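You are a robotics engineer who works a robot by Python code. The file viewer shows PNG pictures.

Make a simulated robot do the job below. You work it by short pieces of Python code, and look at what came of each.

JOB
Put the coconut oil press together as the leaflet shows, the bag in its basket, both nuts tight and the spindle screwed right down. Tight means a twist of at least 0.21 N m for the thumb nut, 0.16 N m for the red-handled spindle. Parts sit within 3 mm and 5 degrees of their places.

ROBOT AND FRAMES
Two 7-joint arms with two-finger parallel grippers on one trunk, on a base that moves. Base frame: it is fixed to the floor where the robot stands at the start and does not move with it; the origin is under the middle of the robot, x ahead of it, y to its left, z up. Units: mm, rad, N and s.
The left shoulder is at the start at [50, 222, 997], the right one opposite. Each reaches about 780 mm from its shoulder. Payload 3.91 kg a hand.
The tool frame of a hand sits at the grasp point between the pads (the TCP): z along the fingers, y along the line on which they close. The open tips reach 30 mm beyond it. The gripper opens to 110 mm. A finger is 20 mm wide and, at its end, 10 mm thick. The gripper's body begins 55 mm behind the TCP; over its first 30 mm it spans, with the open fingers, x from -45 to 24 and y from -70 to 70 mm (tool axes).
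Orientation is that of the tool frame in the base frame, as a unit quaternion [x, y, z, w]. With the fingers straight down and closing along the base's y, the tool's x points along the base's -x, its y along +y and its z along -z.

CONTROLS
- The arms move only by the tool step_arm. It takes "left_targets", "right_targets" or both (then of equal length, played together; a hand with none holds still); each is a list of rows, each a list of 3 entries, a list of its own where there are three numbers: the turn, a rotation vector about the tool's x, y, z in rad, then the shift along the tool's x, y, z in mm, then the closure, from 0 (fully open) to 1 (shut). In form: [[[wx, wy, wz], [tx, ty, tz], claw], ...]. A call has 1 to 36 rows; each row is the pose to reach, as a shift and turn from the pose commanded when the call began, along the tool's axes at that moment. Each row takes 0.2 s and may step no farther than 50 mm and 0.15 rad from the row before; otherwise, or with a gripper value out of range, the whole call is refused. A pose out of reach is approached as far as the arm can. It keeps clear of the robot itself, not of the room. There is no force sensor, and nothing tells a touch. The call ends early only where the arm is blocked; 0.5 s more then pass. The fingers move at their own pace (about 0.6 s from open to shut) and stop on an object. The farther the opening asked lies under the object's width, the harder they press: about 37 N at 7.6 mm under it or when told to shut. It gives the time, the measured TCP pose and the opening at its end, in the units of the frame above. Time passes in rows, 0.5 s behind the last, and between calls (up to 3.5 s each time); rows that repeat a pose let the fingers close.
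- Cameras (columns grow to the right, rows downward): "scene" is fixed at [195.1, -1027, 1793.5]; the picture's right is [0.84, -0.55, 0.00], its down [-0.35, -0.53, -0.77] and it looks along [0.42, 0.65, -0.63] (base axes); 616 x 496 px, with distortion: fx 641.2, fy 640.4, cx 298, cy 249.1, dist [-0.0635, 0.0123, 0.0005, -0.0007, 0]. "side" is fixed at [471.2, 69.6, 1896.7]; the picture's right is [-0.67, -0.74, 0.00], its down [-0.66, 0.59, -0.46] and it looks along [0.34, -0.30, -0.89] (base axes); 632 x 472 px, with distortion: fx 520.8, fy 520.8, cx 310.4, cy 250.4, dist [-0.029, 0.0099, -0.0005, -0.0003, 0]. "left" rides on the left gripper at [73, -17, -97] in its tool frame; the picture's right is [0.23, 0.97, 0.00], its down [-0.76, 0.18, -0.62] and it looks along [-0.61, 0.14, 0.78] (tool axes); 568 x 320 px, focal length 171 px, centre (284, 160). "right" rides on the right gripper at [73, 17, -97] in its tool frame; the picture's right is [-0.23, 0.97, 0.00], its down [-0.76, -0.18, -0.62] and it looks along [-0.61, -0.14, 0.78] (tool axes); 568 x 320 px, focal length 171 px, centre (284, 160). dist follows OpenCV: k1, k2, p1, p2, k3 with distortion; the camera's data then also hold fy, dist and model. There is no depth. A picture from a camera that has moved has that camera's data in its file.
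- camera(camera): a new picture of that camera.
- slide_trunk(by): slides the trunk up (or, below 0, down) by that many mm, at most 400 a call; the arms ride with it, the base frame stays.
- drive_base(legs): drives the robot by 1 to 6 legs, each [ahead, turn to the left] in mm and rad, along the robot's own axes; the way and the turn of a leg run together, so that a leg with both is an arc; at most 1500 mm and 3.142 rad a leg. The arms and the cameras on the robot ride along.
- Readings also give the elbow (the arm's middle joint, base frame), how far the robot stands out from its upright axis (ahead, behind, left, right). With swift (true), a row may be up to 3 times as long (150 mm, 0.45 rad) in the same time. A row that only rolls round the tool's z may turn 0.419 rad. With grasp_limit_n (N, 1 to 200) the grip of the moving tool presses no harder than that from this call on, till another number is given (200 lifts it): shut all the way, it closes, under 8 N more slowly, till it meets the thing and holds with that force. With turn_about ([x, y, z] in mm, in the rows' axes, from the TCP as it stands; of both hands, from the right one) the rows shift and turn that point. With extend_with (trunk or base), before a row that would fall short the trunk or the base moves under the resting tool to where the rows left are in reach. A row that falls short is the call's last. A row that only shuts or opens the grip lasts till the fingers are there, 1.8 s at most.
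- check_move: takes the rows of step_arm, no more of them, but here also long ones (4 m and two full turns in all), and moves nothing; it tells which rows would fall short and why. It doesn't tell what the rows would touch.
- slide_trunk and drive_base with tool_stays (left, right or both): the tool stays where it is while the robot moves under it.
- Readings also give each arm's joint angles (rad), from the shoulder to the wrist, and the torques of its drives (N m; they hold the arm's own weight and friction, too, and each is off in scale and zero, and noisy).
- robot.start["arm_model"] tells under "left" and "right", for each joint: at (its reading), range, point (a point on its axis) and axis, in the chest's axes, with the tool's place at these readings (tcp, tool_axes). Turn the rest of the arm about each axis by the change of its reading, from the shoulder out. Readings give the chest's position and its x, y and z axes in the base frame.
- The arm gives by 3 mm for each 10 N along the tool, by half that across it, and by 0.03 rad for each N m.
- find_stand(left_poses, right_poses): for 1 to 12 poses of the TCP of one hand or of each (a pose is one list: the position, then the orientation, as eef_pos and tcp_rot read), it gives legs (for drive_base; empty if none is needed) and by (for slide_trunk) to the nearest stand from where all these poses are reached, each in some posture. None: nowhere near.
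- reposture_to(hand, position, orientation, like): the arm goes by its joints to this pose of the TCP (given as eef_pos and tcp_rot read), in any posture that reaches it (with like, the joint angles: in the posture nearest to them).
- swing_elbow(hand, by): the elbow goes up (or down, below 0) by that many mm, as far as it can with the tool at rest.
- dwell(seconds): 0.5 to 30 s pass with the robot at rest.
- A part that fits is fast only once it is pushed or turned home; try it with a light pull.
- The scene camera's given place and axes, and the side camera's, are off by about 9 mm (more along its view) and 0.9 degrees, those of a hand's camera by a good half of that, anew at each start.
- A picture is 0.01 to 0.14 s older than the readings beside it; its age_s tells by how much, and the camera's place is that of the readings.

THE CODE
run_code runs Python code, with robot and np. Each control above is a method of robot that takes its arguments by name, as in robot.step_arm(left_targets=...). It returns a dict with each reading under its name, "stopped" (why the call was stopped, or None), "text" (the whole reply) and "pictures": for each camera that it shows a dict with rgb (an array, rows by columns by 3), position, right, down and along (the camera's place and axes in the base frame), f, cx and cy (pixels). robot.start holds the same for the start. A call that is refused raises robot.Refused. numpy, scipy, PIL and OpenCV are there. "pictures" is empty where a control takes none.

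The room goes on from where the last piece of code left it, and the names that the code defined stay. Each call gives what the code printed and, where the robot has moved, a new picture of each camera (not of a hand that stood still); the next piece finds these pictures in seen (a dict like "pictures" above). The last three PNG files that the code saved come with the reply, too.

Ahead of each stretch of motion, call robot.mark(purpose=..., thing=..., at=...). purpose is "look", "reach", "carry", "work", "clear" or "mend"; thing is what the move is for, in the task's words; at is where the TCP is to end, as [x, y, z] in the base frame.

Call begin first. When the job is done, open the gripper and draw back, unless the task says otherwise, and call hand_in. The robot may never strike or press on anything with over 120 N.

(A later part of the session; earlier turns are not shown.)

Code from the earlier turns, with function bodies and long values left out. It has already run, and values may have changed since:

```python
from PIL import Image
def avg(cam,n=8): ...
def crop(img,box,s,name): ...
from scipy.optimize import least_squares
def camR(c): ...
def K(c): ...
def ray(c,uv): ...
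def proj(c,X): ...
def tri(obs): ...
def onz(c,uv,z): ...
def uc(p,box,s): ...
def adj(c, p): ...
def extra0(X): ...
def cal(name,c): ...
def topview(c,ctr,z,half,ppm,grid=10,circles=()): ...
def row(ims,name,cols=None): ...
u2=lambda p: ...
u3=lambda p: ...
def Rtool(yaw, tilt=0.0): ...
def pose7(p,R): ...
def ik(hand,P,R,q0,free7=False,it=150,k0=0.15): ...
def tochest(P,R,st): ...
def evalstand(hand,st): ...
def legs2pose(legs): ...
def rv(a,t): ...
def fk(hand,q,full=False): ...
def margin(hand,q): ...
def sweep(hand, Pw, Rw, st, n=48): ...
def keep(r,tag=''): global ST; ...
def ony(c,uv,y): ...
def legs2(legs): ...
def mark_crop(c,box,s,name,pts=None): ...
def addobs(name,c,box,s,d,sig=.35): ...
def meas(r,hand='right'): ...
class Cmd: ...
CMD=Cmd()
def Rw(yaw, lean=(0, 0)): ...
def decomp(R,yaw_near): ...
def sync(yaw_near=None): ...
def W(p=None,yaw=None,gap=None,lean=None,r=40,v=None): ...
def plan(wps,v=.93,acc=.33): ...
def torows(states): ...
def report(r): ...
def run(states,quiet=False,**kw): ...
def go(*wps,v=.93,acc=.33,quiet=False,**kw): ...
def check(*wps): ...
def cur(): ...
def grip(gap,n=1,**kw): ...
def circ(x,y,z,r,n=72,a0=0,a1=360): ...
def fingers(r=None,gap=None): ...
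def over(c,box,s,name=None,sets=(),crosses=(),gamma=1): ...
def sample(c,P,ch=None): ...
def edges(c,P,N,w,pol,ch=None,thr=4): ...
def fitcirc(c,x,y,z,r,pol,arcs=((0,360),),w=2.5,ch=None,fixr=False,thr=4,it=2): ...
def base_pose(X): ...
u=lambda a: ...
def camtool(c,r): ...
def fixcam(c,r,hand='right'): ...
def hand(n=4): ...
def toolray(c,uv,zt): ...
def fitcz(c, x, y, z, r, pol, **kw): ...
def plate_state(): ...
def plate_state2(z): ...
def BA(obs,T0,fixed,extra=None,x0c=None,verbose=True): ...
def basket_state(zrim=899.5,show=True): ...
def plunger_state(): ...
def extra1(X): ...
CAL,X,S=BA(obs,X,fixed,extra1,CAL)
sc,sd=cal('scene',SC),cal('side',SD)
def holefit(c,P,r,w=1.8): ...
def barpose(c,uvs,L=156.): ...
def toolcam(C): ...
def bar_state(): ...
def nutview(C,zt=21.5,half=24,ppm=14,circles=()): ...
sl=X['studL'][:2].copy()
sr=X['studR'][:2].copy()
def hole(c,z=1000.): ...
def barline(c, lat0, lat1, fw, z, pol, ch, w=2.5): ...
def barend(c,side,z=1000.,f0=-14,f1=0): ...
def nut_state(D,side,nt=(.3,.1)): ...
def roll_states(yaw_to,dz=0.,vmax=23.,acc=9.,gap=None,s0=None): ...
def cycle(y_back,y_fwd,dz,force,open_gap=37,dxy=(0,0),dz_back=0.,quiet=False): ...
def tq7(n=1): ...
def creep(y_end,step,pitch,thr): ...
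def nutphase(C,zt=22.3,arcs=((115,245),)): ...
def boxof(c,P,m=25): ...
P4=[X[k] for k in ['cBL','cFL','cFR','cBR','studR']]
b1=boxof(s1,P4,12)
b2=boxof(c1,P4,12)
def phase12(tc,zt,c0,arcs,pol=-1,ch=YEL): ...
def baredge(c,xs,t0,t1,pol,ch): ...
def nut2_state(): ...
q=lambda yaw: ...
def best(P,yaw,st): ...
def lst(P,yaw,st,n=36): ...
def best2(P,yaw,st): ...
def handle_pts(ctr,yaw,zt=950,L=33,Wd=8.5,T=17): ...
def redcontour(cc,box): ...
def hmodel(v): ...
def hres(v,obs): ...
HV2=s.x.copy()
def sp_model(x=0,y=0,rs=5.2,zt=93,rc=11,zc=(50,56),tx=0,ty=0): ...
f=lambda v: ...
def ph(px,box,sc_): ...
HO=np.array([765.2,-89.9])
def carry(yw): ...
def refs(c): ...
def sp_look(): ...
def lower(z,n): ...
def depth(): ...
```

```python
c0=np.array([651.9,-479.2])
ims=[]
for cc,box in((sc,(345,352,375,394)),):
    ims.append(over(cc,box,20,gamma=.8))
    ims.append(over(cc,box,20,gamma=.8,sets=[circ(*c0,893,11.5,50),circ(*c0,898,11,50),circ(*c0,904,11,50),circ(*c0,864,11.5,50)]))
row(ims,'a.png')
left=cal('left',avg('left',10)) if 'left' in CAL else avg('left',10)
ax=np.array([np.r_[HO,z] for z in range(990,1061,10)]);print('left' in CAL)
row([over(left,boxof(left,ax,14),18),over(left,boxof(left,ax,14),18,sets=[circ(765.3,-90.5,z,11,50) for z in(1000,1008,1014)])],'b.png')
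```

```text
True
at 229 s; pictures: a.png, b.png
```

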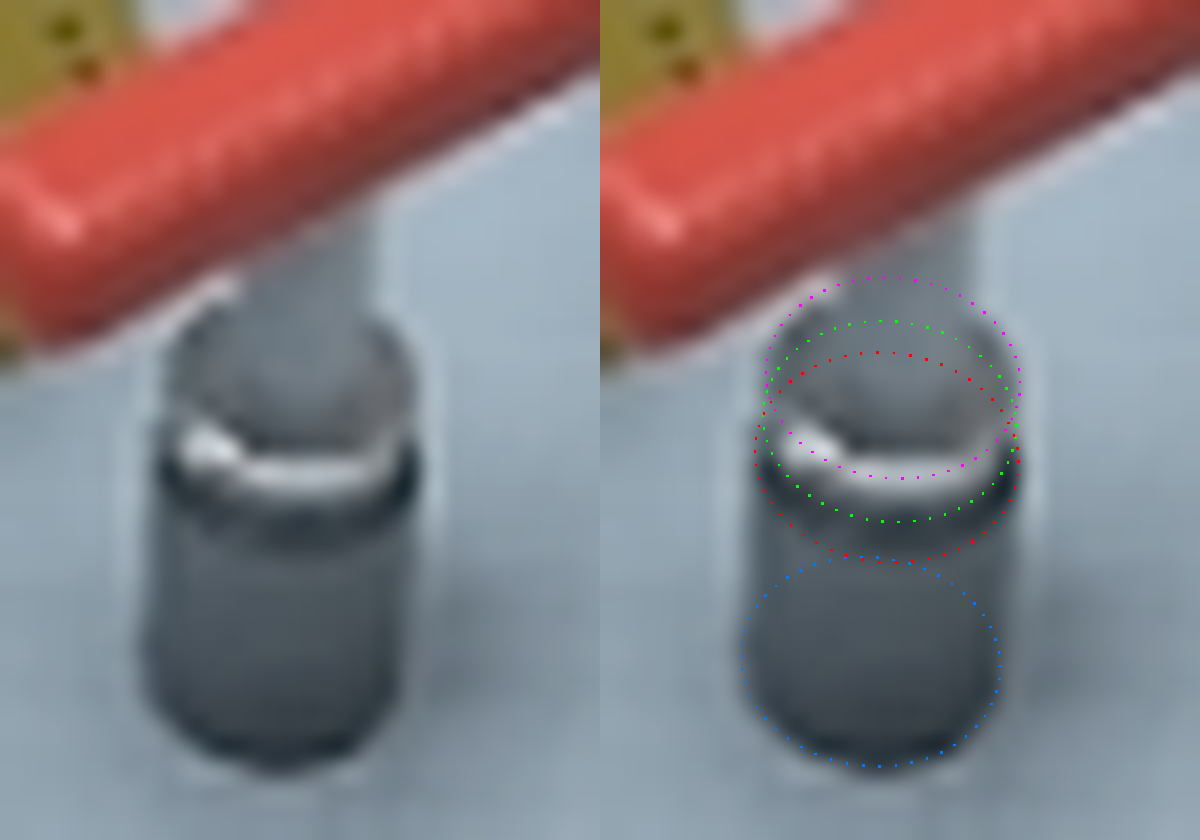

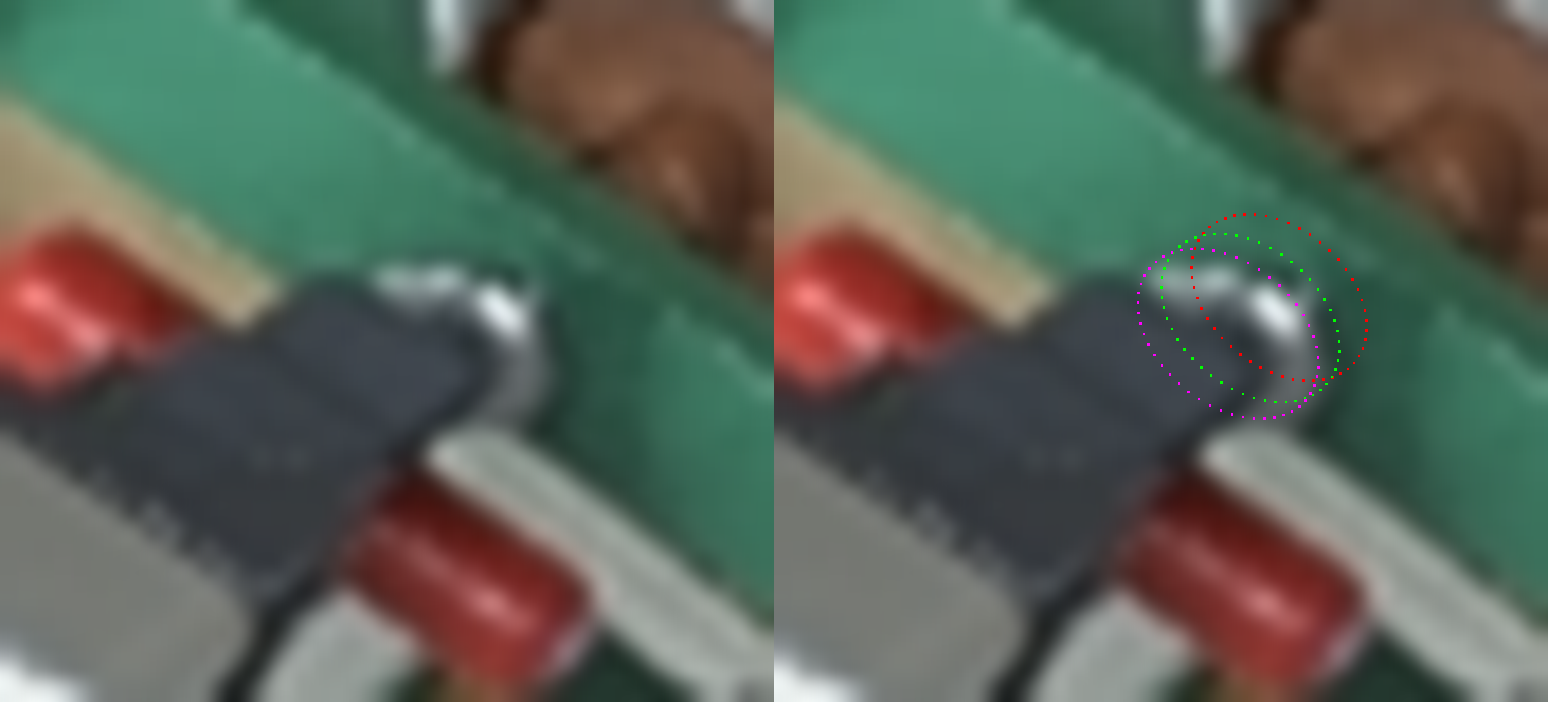

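```python
def sp_cycle(y_back,y_fwd,dz,force=14,dz_back=0.,dxy=(0,0)):
    s=cur();s[6]=80
    back=roll_states(y_back,dz_back,vmax=23.8,acc=12,s0=s);f=np.linspace(0,1,len(back)+1)[1:];back[:,:2]+=np.outer(f,dxy);back[-1,6]=44
    h=back[-1].copy();h[6]=26
    c_=h.copy();c_[6]=0
    fwd=roll_states(y_fwd,dz,vmax=22,acc=9,s0=c_)
    return run(np.vstack([s,back,h,c_,fwd]),grasp_limit_n=force)
def handle_tool():
    C=hand(4);tc=toolcam(C);E=redcontour(tc,(250,92,304,192));k=(E[:,1]<131)|(E[:,1]>178)&(E[:,0]<288.5);E=E[k]
    s=least_squares(lambda v:hres(np.r_[v[0],v[1],v[2],v[3],HV2[4:]],[(tc,E,1)]),[0,0,-14,0],loss='soft_l1',f_scale=.3)
    c=cal('right',C);o=refs(c);p=C['tool'][0]
    print('handle in tool',s.x,'handle z',p[2]+s.x[2],'studR',o['R']);return C
C=handle_tool()
r=sp_cycle(-88,-268,-1.6,dz_back=.3)
C=handle_tool()
```

```text
handle in tool [  0.15  -0.79 -14.65   0.52] handle z 1053.8288952231785 studR [ 770.91 -168.52    4.33]
22 rows
t=238.2 stop=None pos=[ 765.3  -90.5 1065.3] d=[ 0.1  1.2 -0.4] yaw=-268.22 dyaw=-0.22 lean=[ 0.24 -0.08] gap=15.5 chest=[264.8, -162.7, 1136.9]
  q=[-0.723, 2.529, 0.745, 1.665, -0.911, 1.312, 2.808] tq=[11.72, 2.33, 4.52, -2.5, -0.47, 0.42, 0.08] el=[667.1, -355.8, 1315.6]
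handle in tool [  1.2   -0.9  -13.01   0.83] handle z 1052.5321238721594 studR [ 771.16 -169.18    4.54]
at 238 s; pictures: scene, right, side
```

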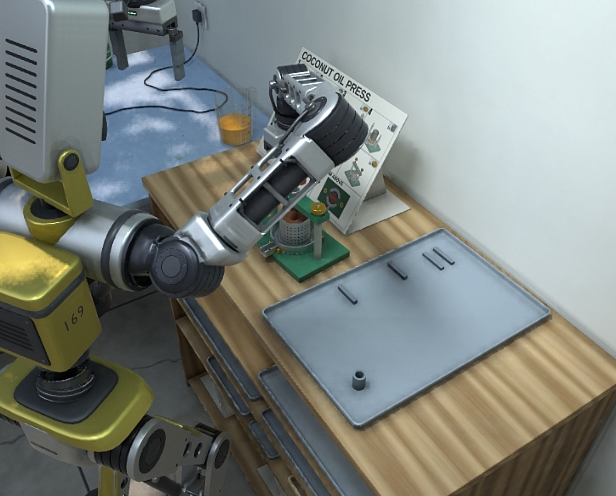

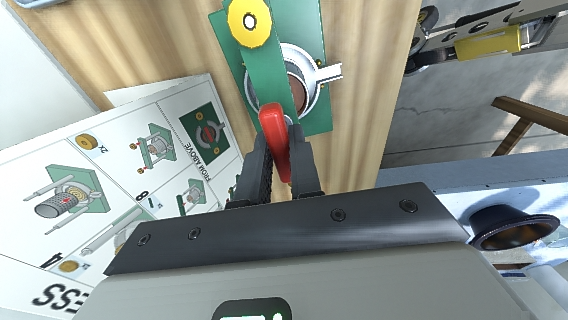

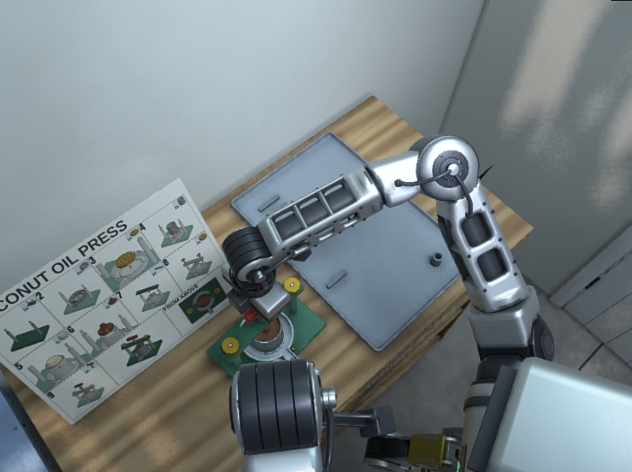

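```python
for i in range(3):
    r=sp_cycle(-88,-268,-1.45,dxy=(0,0))
    C=handle_tool()
    if r['stopped'] or abs(tq7())>.16 or r['right_finger_gap']>16.2: print('resistance');break
```

```text
22 rows
t=247.4 stop=None pos=[ 765.3  -91.2 1065.1] d=[0.1  0.5  0.85] yaw=-267.89 dyaw=0.11 lean=[0.24 0.09] gap=15.6 chest=[265.2, -162.6, 1136.8]
  q=[-0.745, 2.512, 0.78, 1.665, -0.935, 1.332, 2.817] tq=[13.53, 2.33, 6.1, -2.83, -0.26, 0.53, 0.1] el=[669.9, -356.2, 1310.1]
handle in tool [  1.13  -0.86 -12.97   0.7 ] handle z 1052.1271831020247 studR [ 771.5  -169.87    4.35]
22 rows
t=257.2 stop=None pos=[ 764.7  -90.1 1063.1] d=[-0.5  1.6  0.3] yaw=-268.38 dyaw=-0.38 lean=[0.24 0.08] gap=15.9 chest=[265.2, -164.4, 1136.1]
  q=[-0.731, 2.524, 0.752, 1.669, -0.92, 1.312, 2.817] tq=[11.13, 2.46, 5.96, -2.1, -0.01, 0.94, 0.1] el=[667.6, -355.4, 1312.8]
handle in tool [  0.95  -0.73 -12.65   0.62] handle z 1050.3557333219337 studR [ 771.6  -168.71    4.33]
22 rows
t=266.9 stop=None pos=[ 764.9  -88.5 1060.2] d=[-0.3   3.2  -1.15] yaw=-268.22 dyaw=-0.22 lean=[ 0.17 -0.32] gap=15.6 chest=[265.0, -164.1, 1135.9]
  q=[-0.761, 2.501, 0.799, 1.672, -0.958, 1.335, 2.84] tq=[11.59, 1.71, 5.36, -2.27, -0.27, 0.97, 0.06] el=[673.6, -361.8, 1304.8]
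handle in tool [  1.82  -0.82 -13.12   0.85] handle z 1047.3108959535102 studR [ 770.86 -168.19    4.32]
at 267 s; pictures: scene, right, side
```

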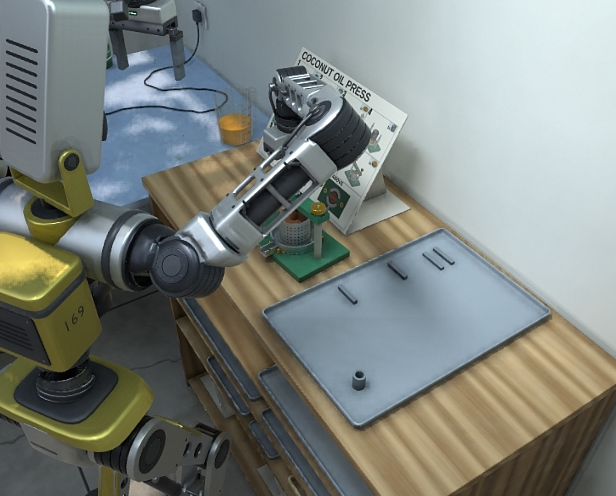

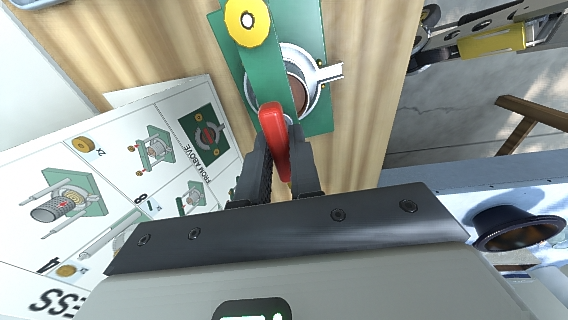

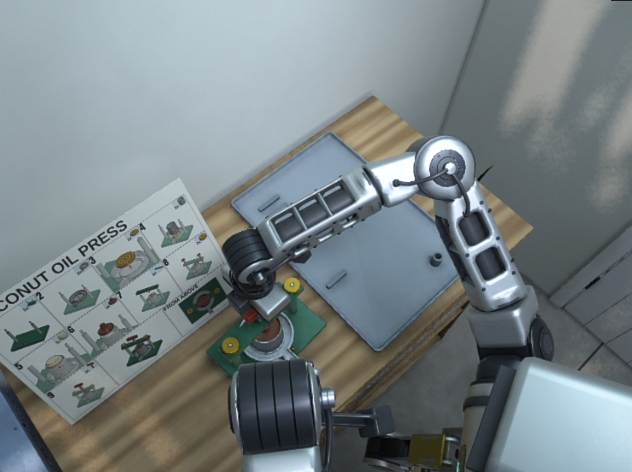

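```python
r=sp_cycle(-88,-268,-1.5,dxy=(0,1.1))
C=handle_tool()
left=cal('left',avg('left',10))
ax=np.array([np.r_[HO,z] for z in range(990,1061,10)])
row([over(left,boxof(left,ax,14),18),over(left,boxof(left,ax,14),18,sets=[circ(765.3,-90.5,z,11,50) for z in(1000,1004,1008)])],'b.png')
```

```text
22 rows
t=276.1 stop=None pos=[ 764.5  -89.6 1059.8] d=[-0.7   1.   -0.05] yaw=-268.06 dyaw=-0.06 lean=[0.08 0.08] gap=15.7 chest=[265.3, -165.0, 1137.4]
  q=[-0.75, 2.517, 0.77, 1.669, -0.937, 1.318, 2.82] tq=[12.58, 2.96, 7.0, -2.4, 0.17, -0.04, 0.1] el=[672.7, -355.2, 1308.2]
handle in tool [  1.07  -0.97 -12.63   0.68] handle z 1047.1120549762618 studR [ 770.   -168.47    4.41]
at 276 s; pictures: scene, side, b.png
```

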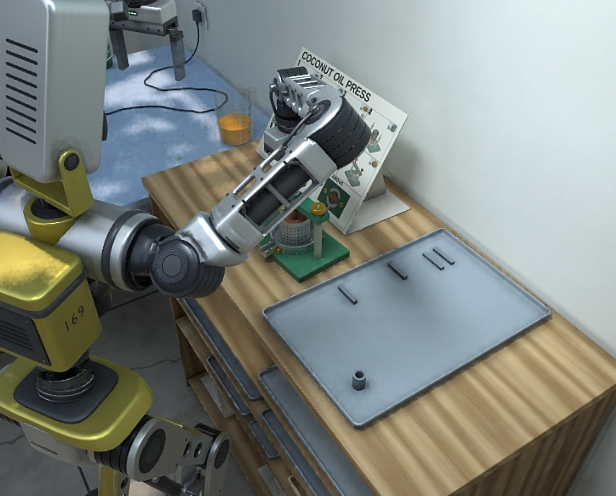

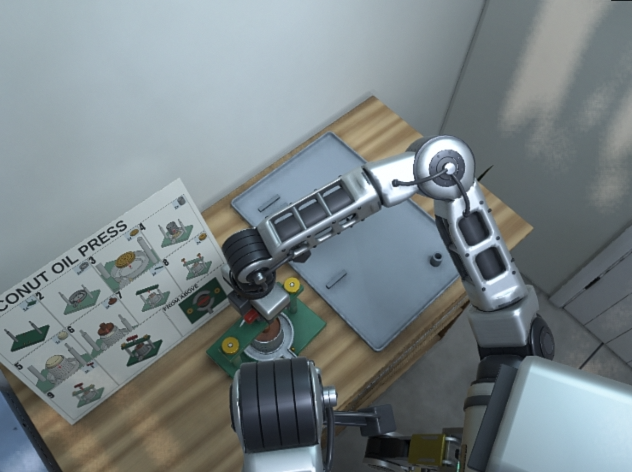

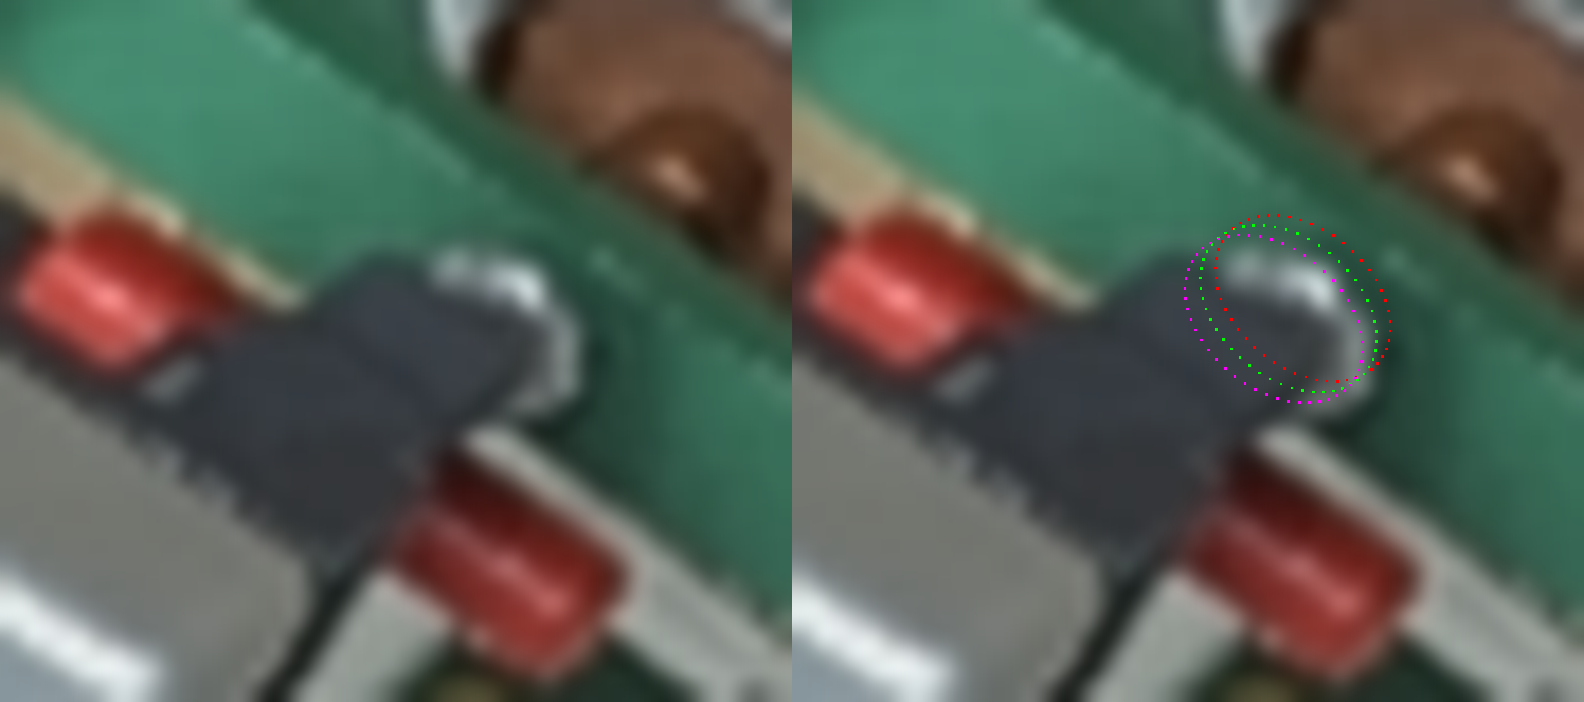

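```python
def sp_creep(y_end,step,thr=.17):
    while CMD.yaw>y_end+1e-6:
        y=max(y_end,CMD.yaw-step);r=run(roll_states(y,-(CMD.yaw-y)/360*3,vmax=18,acc=9),quiet=True)
        p,R=meas(r);print(f"yaw {y:.0f} dyaw {decomp(R,y)[0]-y:.2f} z {p[2]} gap {r['right_finger_gap']} tq {r['right_joint torques']}")
        if r['stopped'] or abs(tq7())>thr or r['right_finger_gap']>16.4: return True
    return False
r=sp_cycle(-88,-133,-.38)
if abs(tq7())<.17 and r['right_finger_gap']<16.4: print(sp_creep(-268,45))
C=handle_tool()
```

```text
16 rows
t=284.0 stop=None pos=[ 765.6  -88.6 1058.2] d=[ 0.4   2.   -1.27] yaw=-133.08 dyaw=-0.08 lean=[0.06 0.15] gap=15.7 chest=[265.4, -165.0, 1137.1]
  q=[-0.908, 2.419, 1.012, 1.669, -1.094, 1.45, 0.548] tq=[12.75, 2.19, 7.57, -1.45, 0.07, 0.3, 0.03] el=[690.1, -367.9, 1273.6]
yaw -178 dyaw -0.17 z 1057.1 gap 15.7 tq [13.29, 2.65, 7.55, -1.94, 0.42, 0.48, 0.07]
yaw -223 dyaw -0.18 z 1056.8 gap 15.7 tq [14.55, 2.41, 9.27, -3.15, -0.22, 0.08, 0.0]
yaw -268 dyaw -0.06 z 1058.1 gap 15.7 tq [14.09, 3.4, 9.38, -3.01, 0.47, -0.59, 0.11]
False
handle in tool [  0.05  -0.86 -11.91   0.52] handle z 1046.133747873582 studR [ 770.41 -168.66    4.41]
at 288 s; pictures: scene, side
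```

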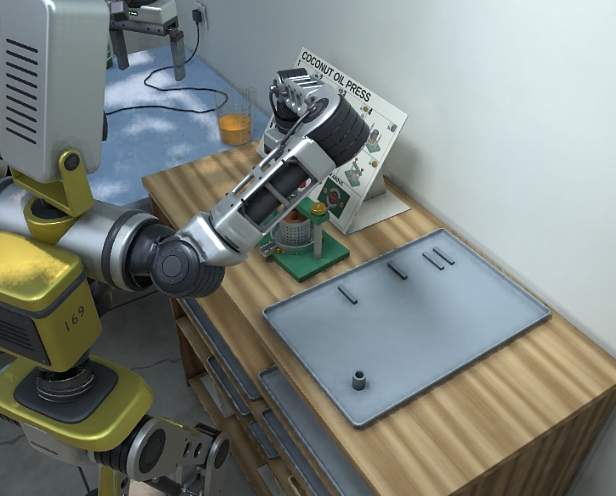

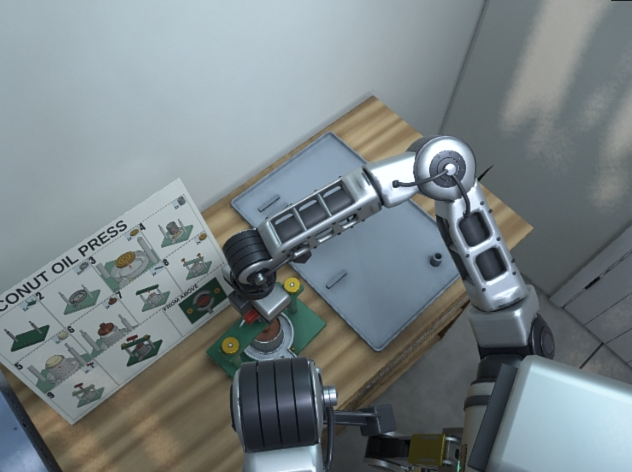

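```python
r=sp_cycle(-88,-120,-.27,force=18)
if abs(tq7())<.17 and r['right_finger_gap']<16.4: print(sp_creep(-165,15))
C=handle_tool()
```

```text
15 rows
t=294.3 stop=None pos=[ 765.6  -89.7 1058.8] d=[0.4  0.9  0.73] yaw=-119.33 dyaw=0.67 lean=[ 0.12 -0.2 ] gap=15.5 chest=[264.6, -164.3, 1135.8]
  q=[-0.92, 2.416, 1.037, 1.67, -1.112, 1.466, 0.321] tq=[11.24, 2.48, 7.09, -0.72, 1.06, 0.06, 0.61] el=[692.1, -367.2, 1271.4]
handle in tool [ -0.85  -0.04 -15.6    0.17] handle z 1043.4150615966093 studR [ 770.9  -169.89    3.85]
at 294 s; pictures: scene, right, side
```

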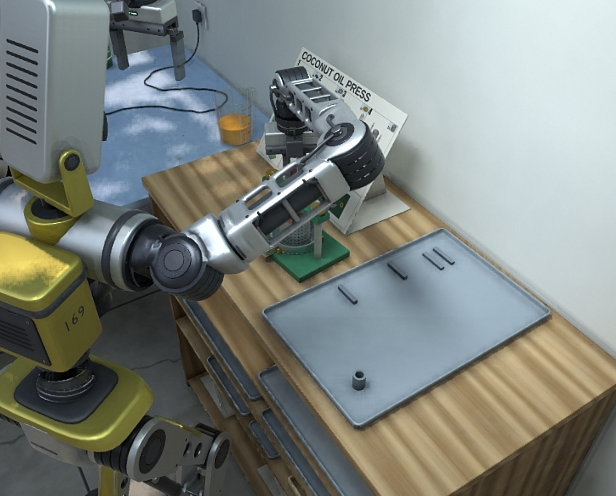

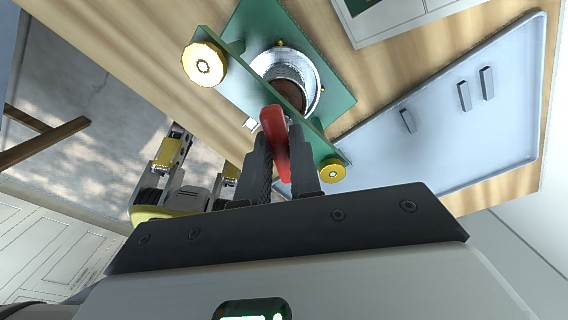

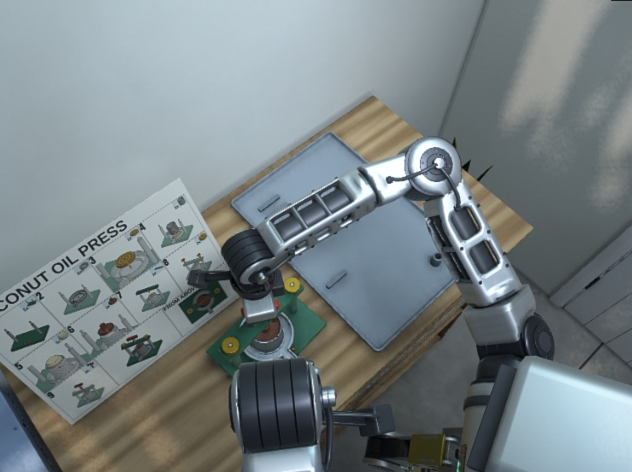

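```python
s1=cal('side',avg('side',6));c1=cal('scene',avg('scene',6))
row([over(sd,b1,4,crosses=P4),over(s1,b1,4,crosses=P4),over(sc,b2,4,crosses=P4),over(c1,b2,4,crosses=P4)],'a.png',2)
out=[W([*CMD.p[:2],1125],gap=50,r=35),W([735,-290,1120],yaw=-135,gap=70)]
check(*out)
```

```text
9 rows: every row is in reach
at 294 s; pictures: scene, side, a.png
```

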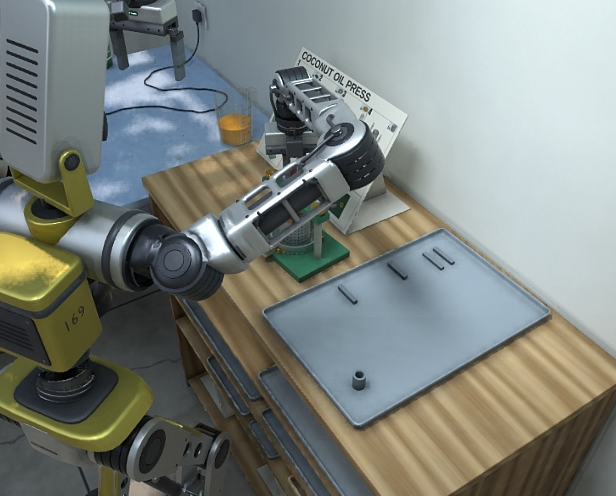

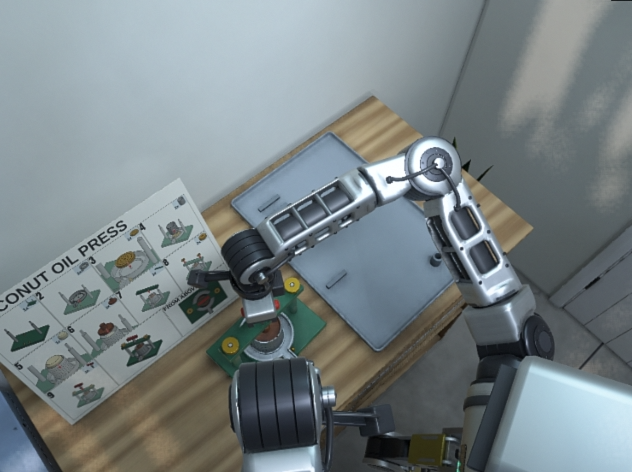

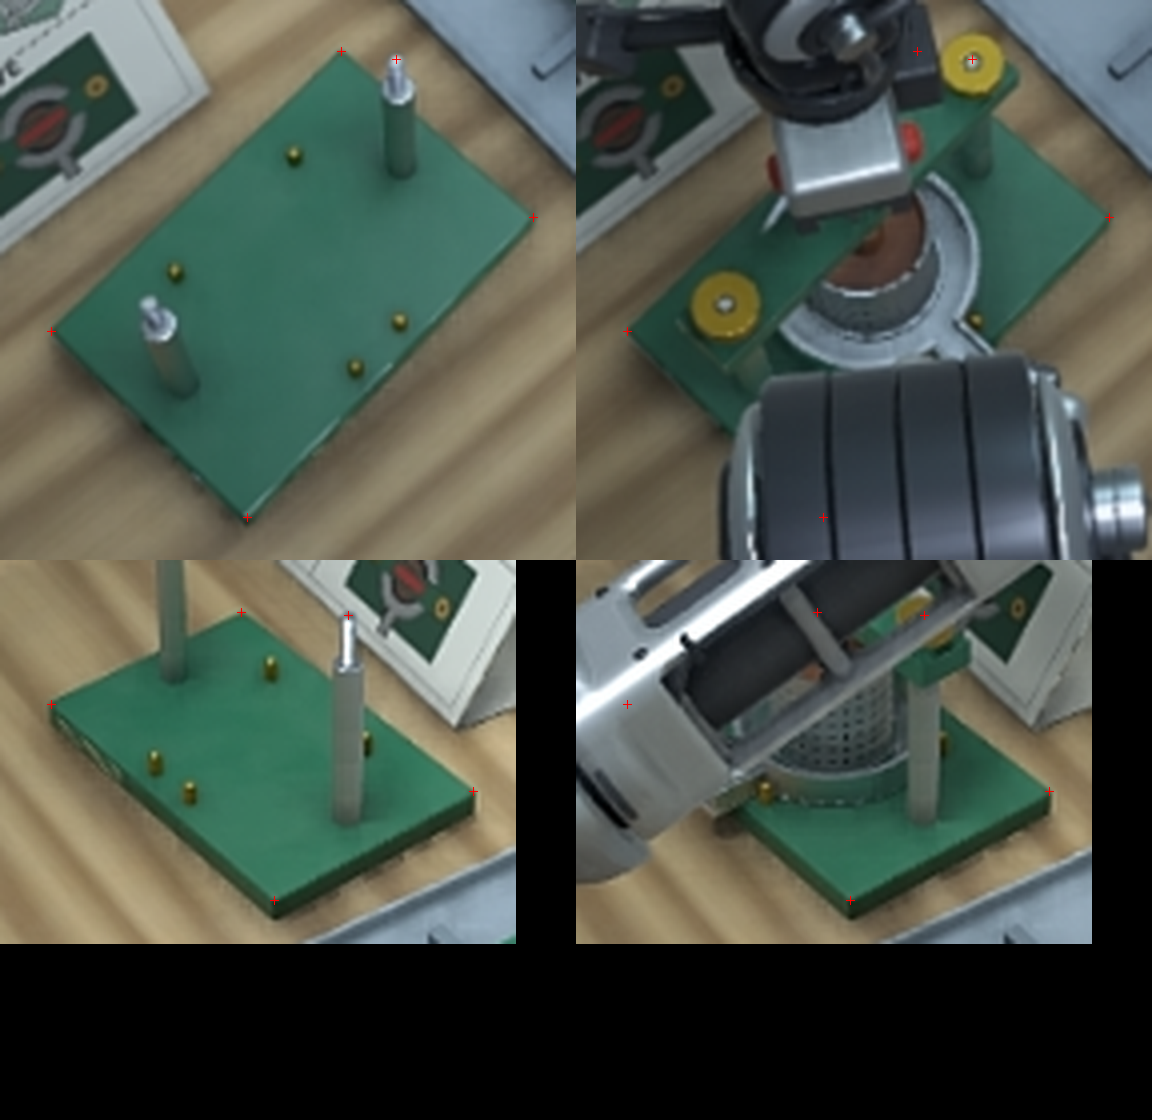

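```python
out=[W([*CMD.p[:2],1125],gap=60,r=30),W([680,-430,1085],yaw=-150,gap=110)]
CMD.gap=45
r=check(*out)
if 'every row' in r['text']:
    robot.mark(purpose='clear',thing='red-handled spindle',at=[680,-430,1085])
    s=cur();st=plan(out)
    r=run(np.vstack([s,st]))
    s1=cal('side',avg('side',10));c1=cal('scene',avg('scene',10));left=cal('left',avg('left',10))
    PP=P4+[np.r_[HO,1060]]
    row([over(c1,boxof(c1,PP,8),7),over(s1,boxof(s1,PP,8),6),over(left,boxof(left,PP,8),7)],'a.png',2)
```

```text
12 rows: every row is in reach
13 rows
t=300.0 stop=None pos=[ 680.4 -430.1 1082.2] d=[ 0.4 -0.1 -2.8] yaw=-150.09 dyaw=-0.09 lean=[ 0.25 -0.05] gap=108.7 chest=[264.1, -164.3, 1136.1]
  q=[0.934, 2.285, -0.738, 2.183, -1.059, 1.583, 0.143] tq=[-1.99, 4.46, 7.11, -1.91, -0.01, 0.08, 0.03] el=[447.5, -593.5, 1256.8]
at 300 s; pictures: scene, right, side, a.png
```

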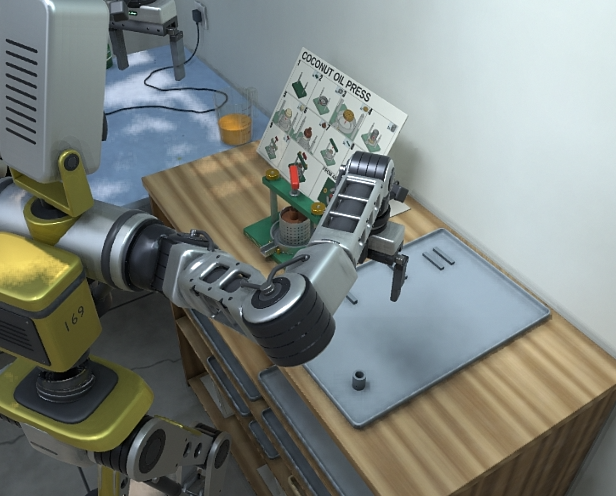

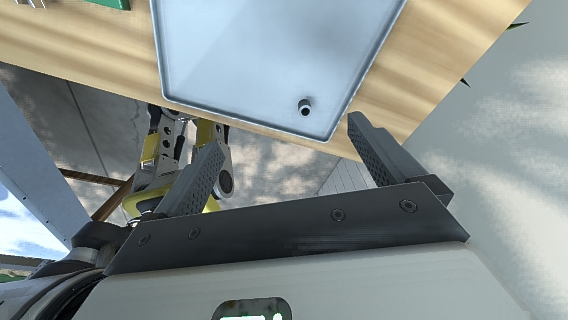

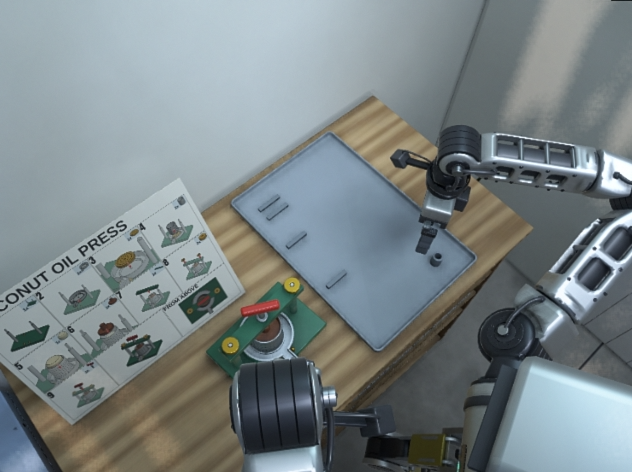

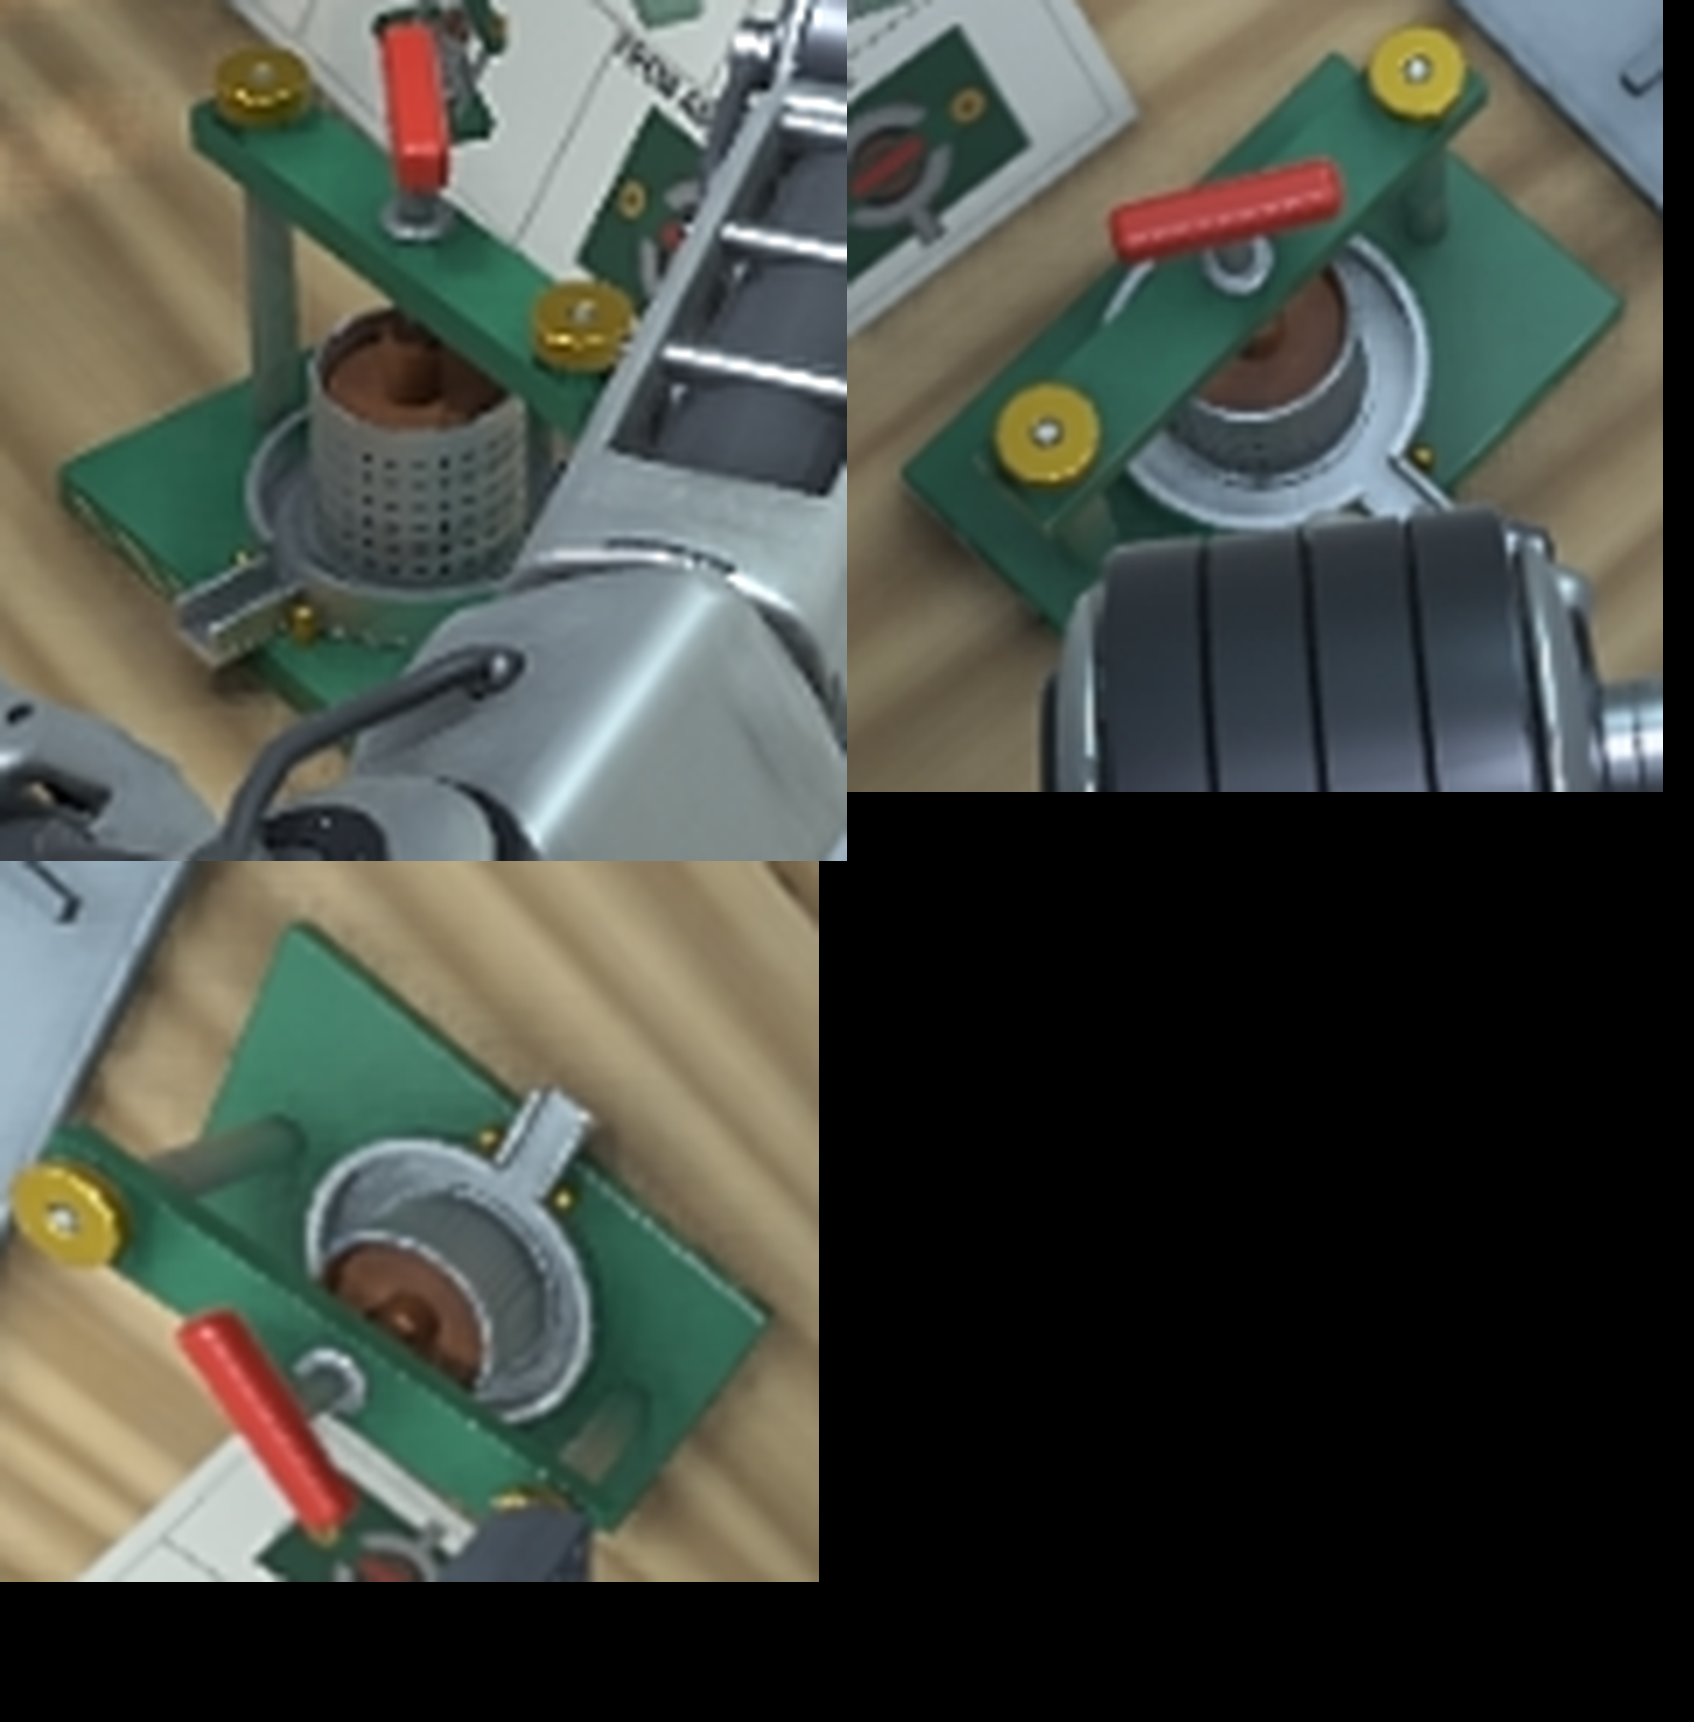

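```python
H0=np.r_[HO,1045,60.5]
hp=hmodel(np.r_[H0,HV2[4:]])
obsF=[(s1,redcontour(s1,boxof(s1,hp,4)),1),(left,redcontour(left,boxof(left,hp,3)),.5),(c1,redcontour(c1,boxof(c1,hp,3)),1)]
s=least_squares(lambda v:hres(np.r_[v,HV2[4:]],obsF),H0,loss='cauchy',f_scale=.3);print('handle',s.x,'collar underside z',s.x[2]-(944.4-899))
sets=[np.vstack([circ(*HO,1000,11,40)]),np.vstack([circ(*sl,1000,14.7,40),circ(*sr,1000,14.7,40)]),np.vstack([circ(*sl,1014,14.7,40),circ(*sr,1014,14.7,40)])]
bx=boxof(c1,np.vstack(sets+[hp]),8)
over(c1,bx,16,'a.png',sets=sets)
row([Image.fromarray(sc['rgb']),Image.fromarray(c1['rgb']),Image.fromarray(sd['rgb']),Image.fromarray(s1['rgb'])],'b.png',2)
```

```text
handle [ 765.54  -89.39 1043.83   62.06] collar underside z 998.4261596802386
at 300 s; pictures: a.png, b.png
```

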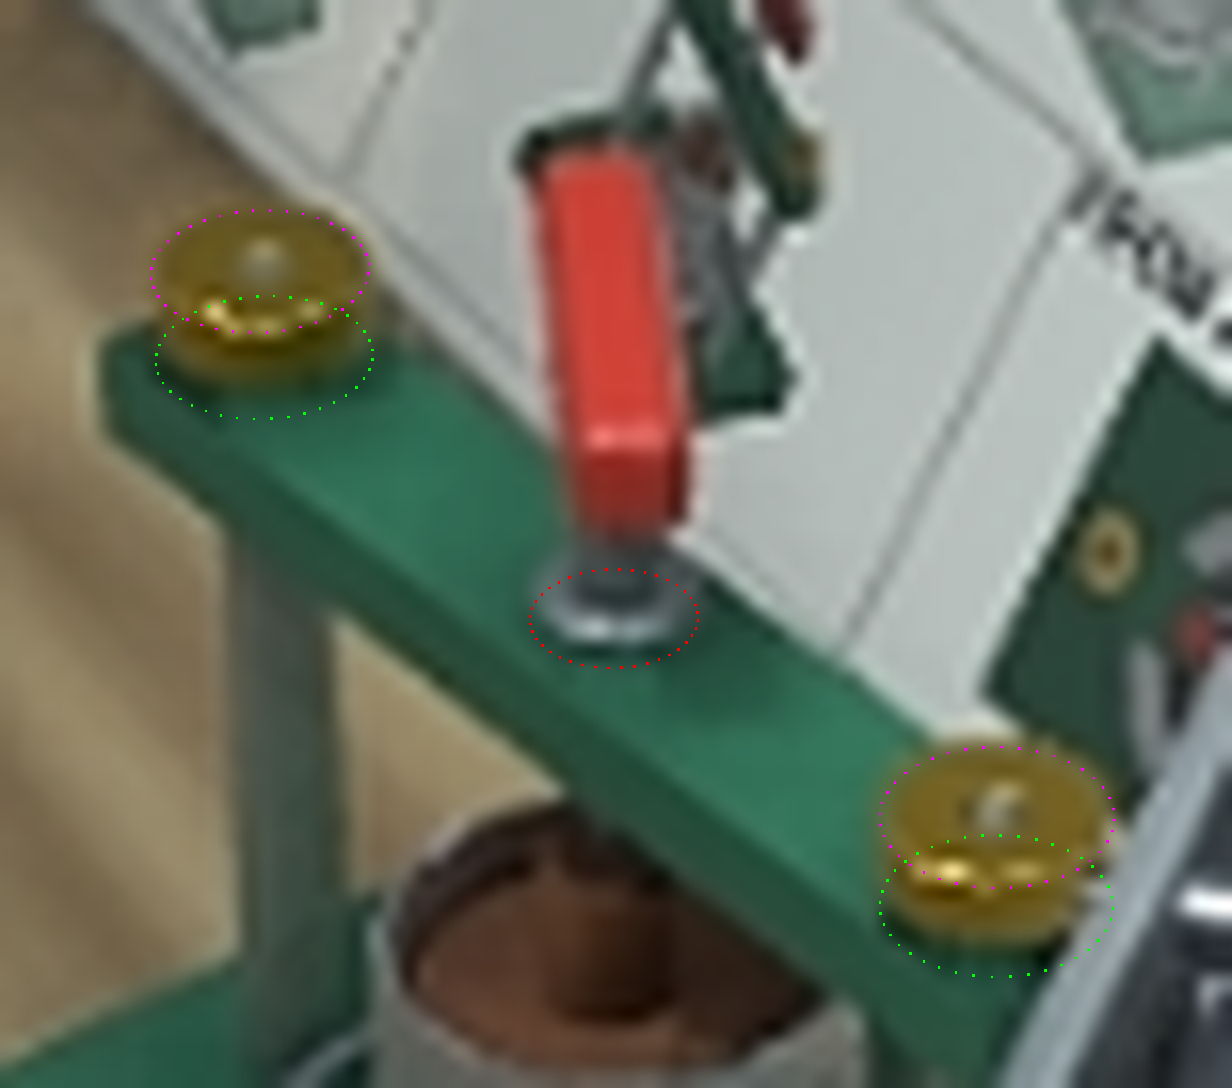

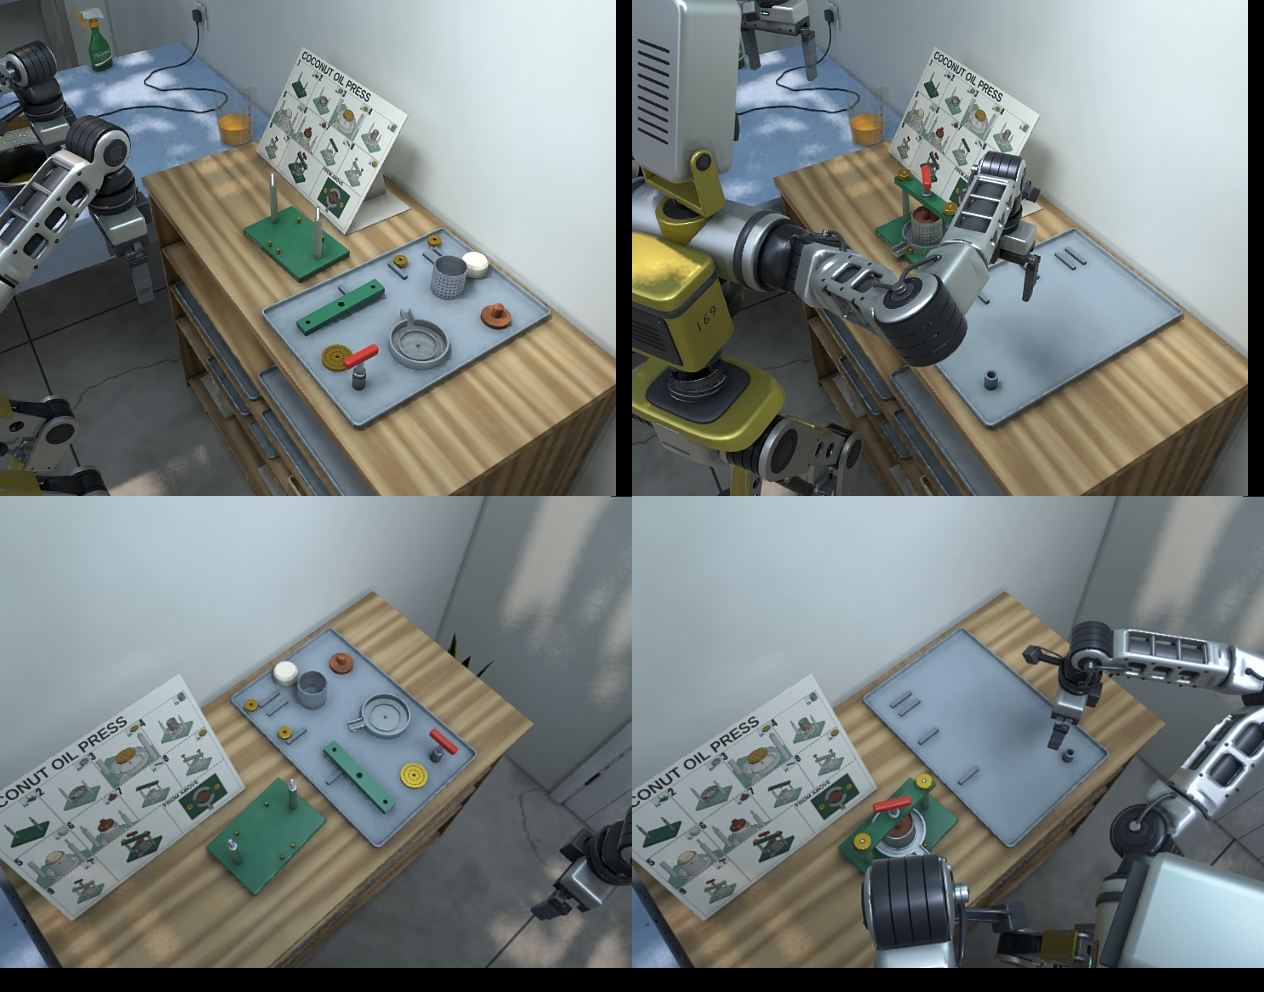

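Request:
hand_in()

```text
Handed in.
```

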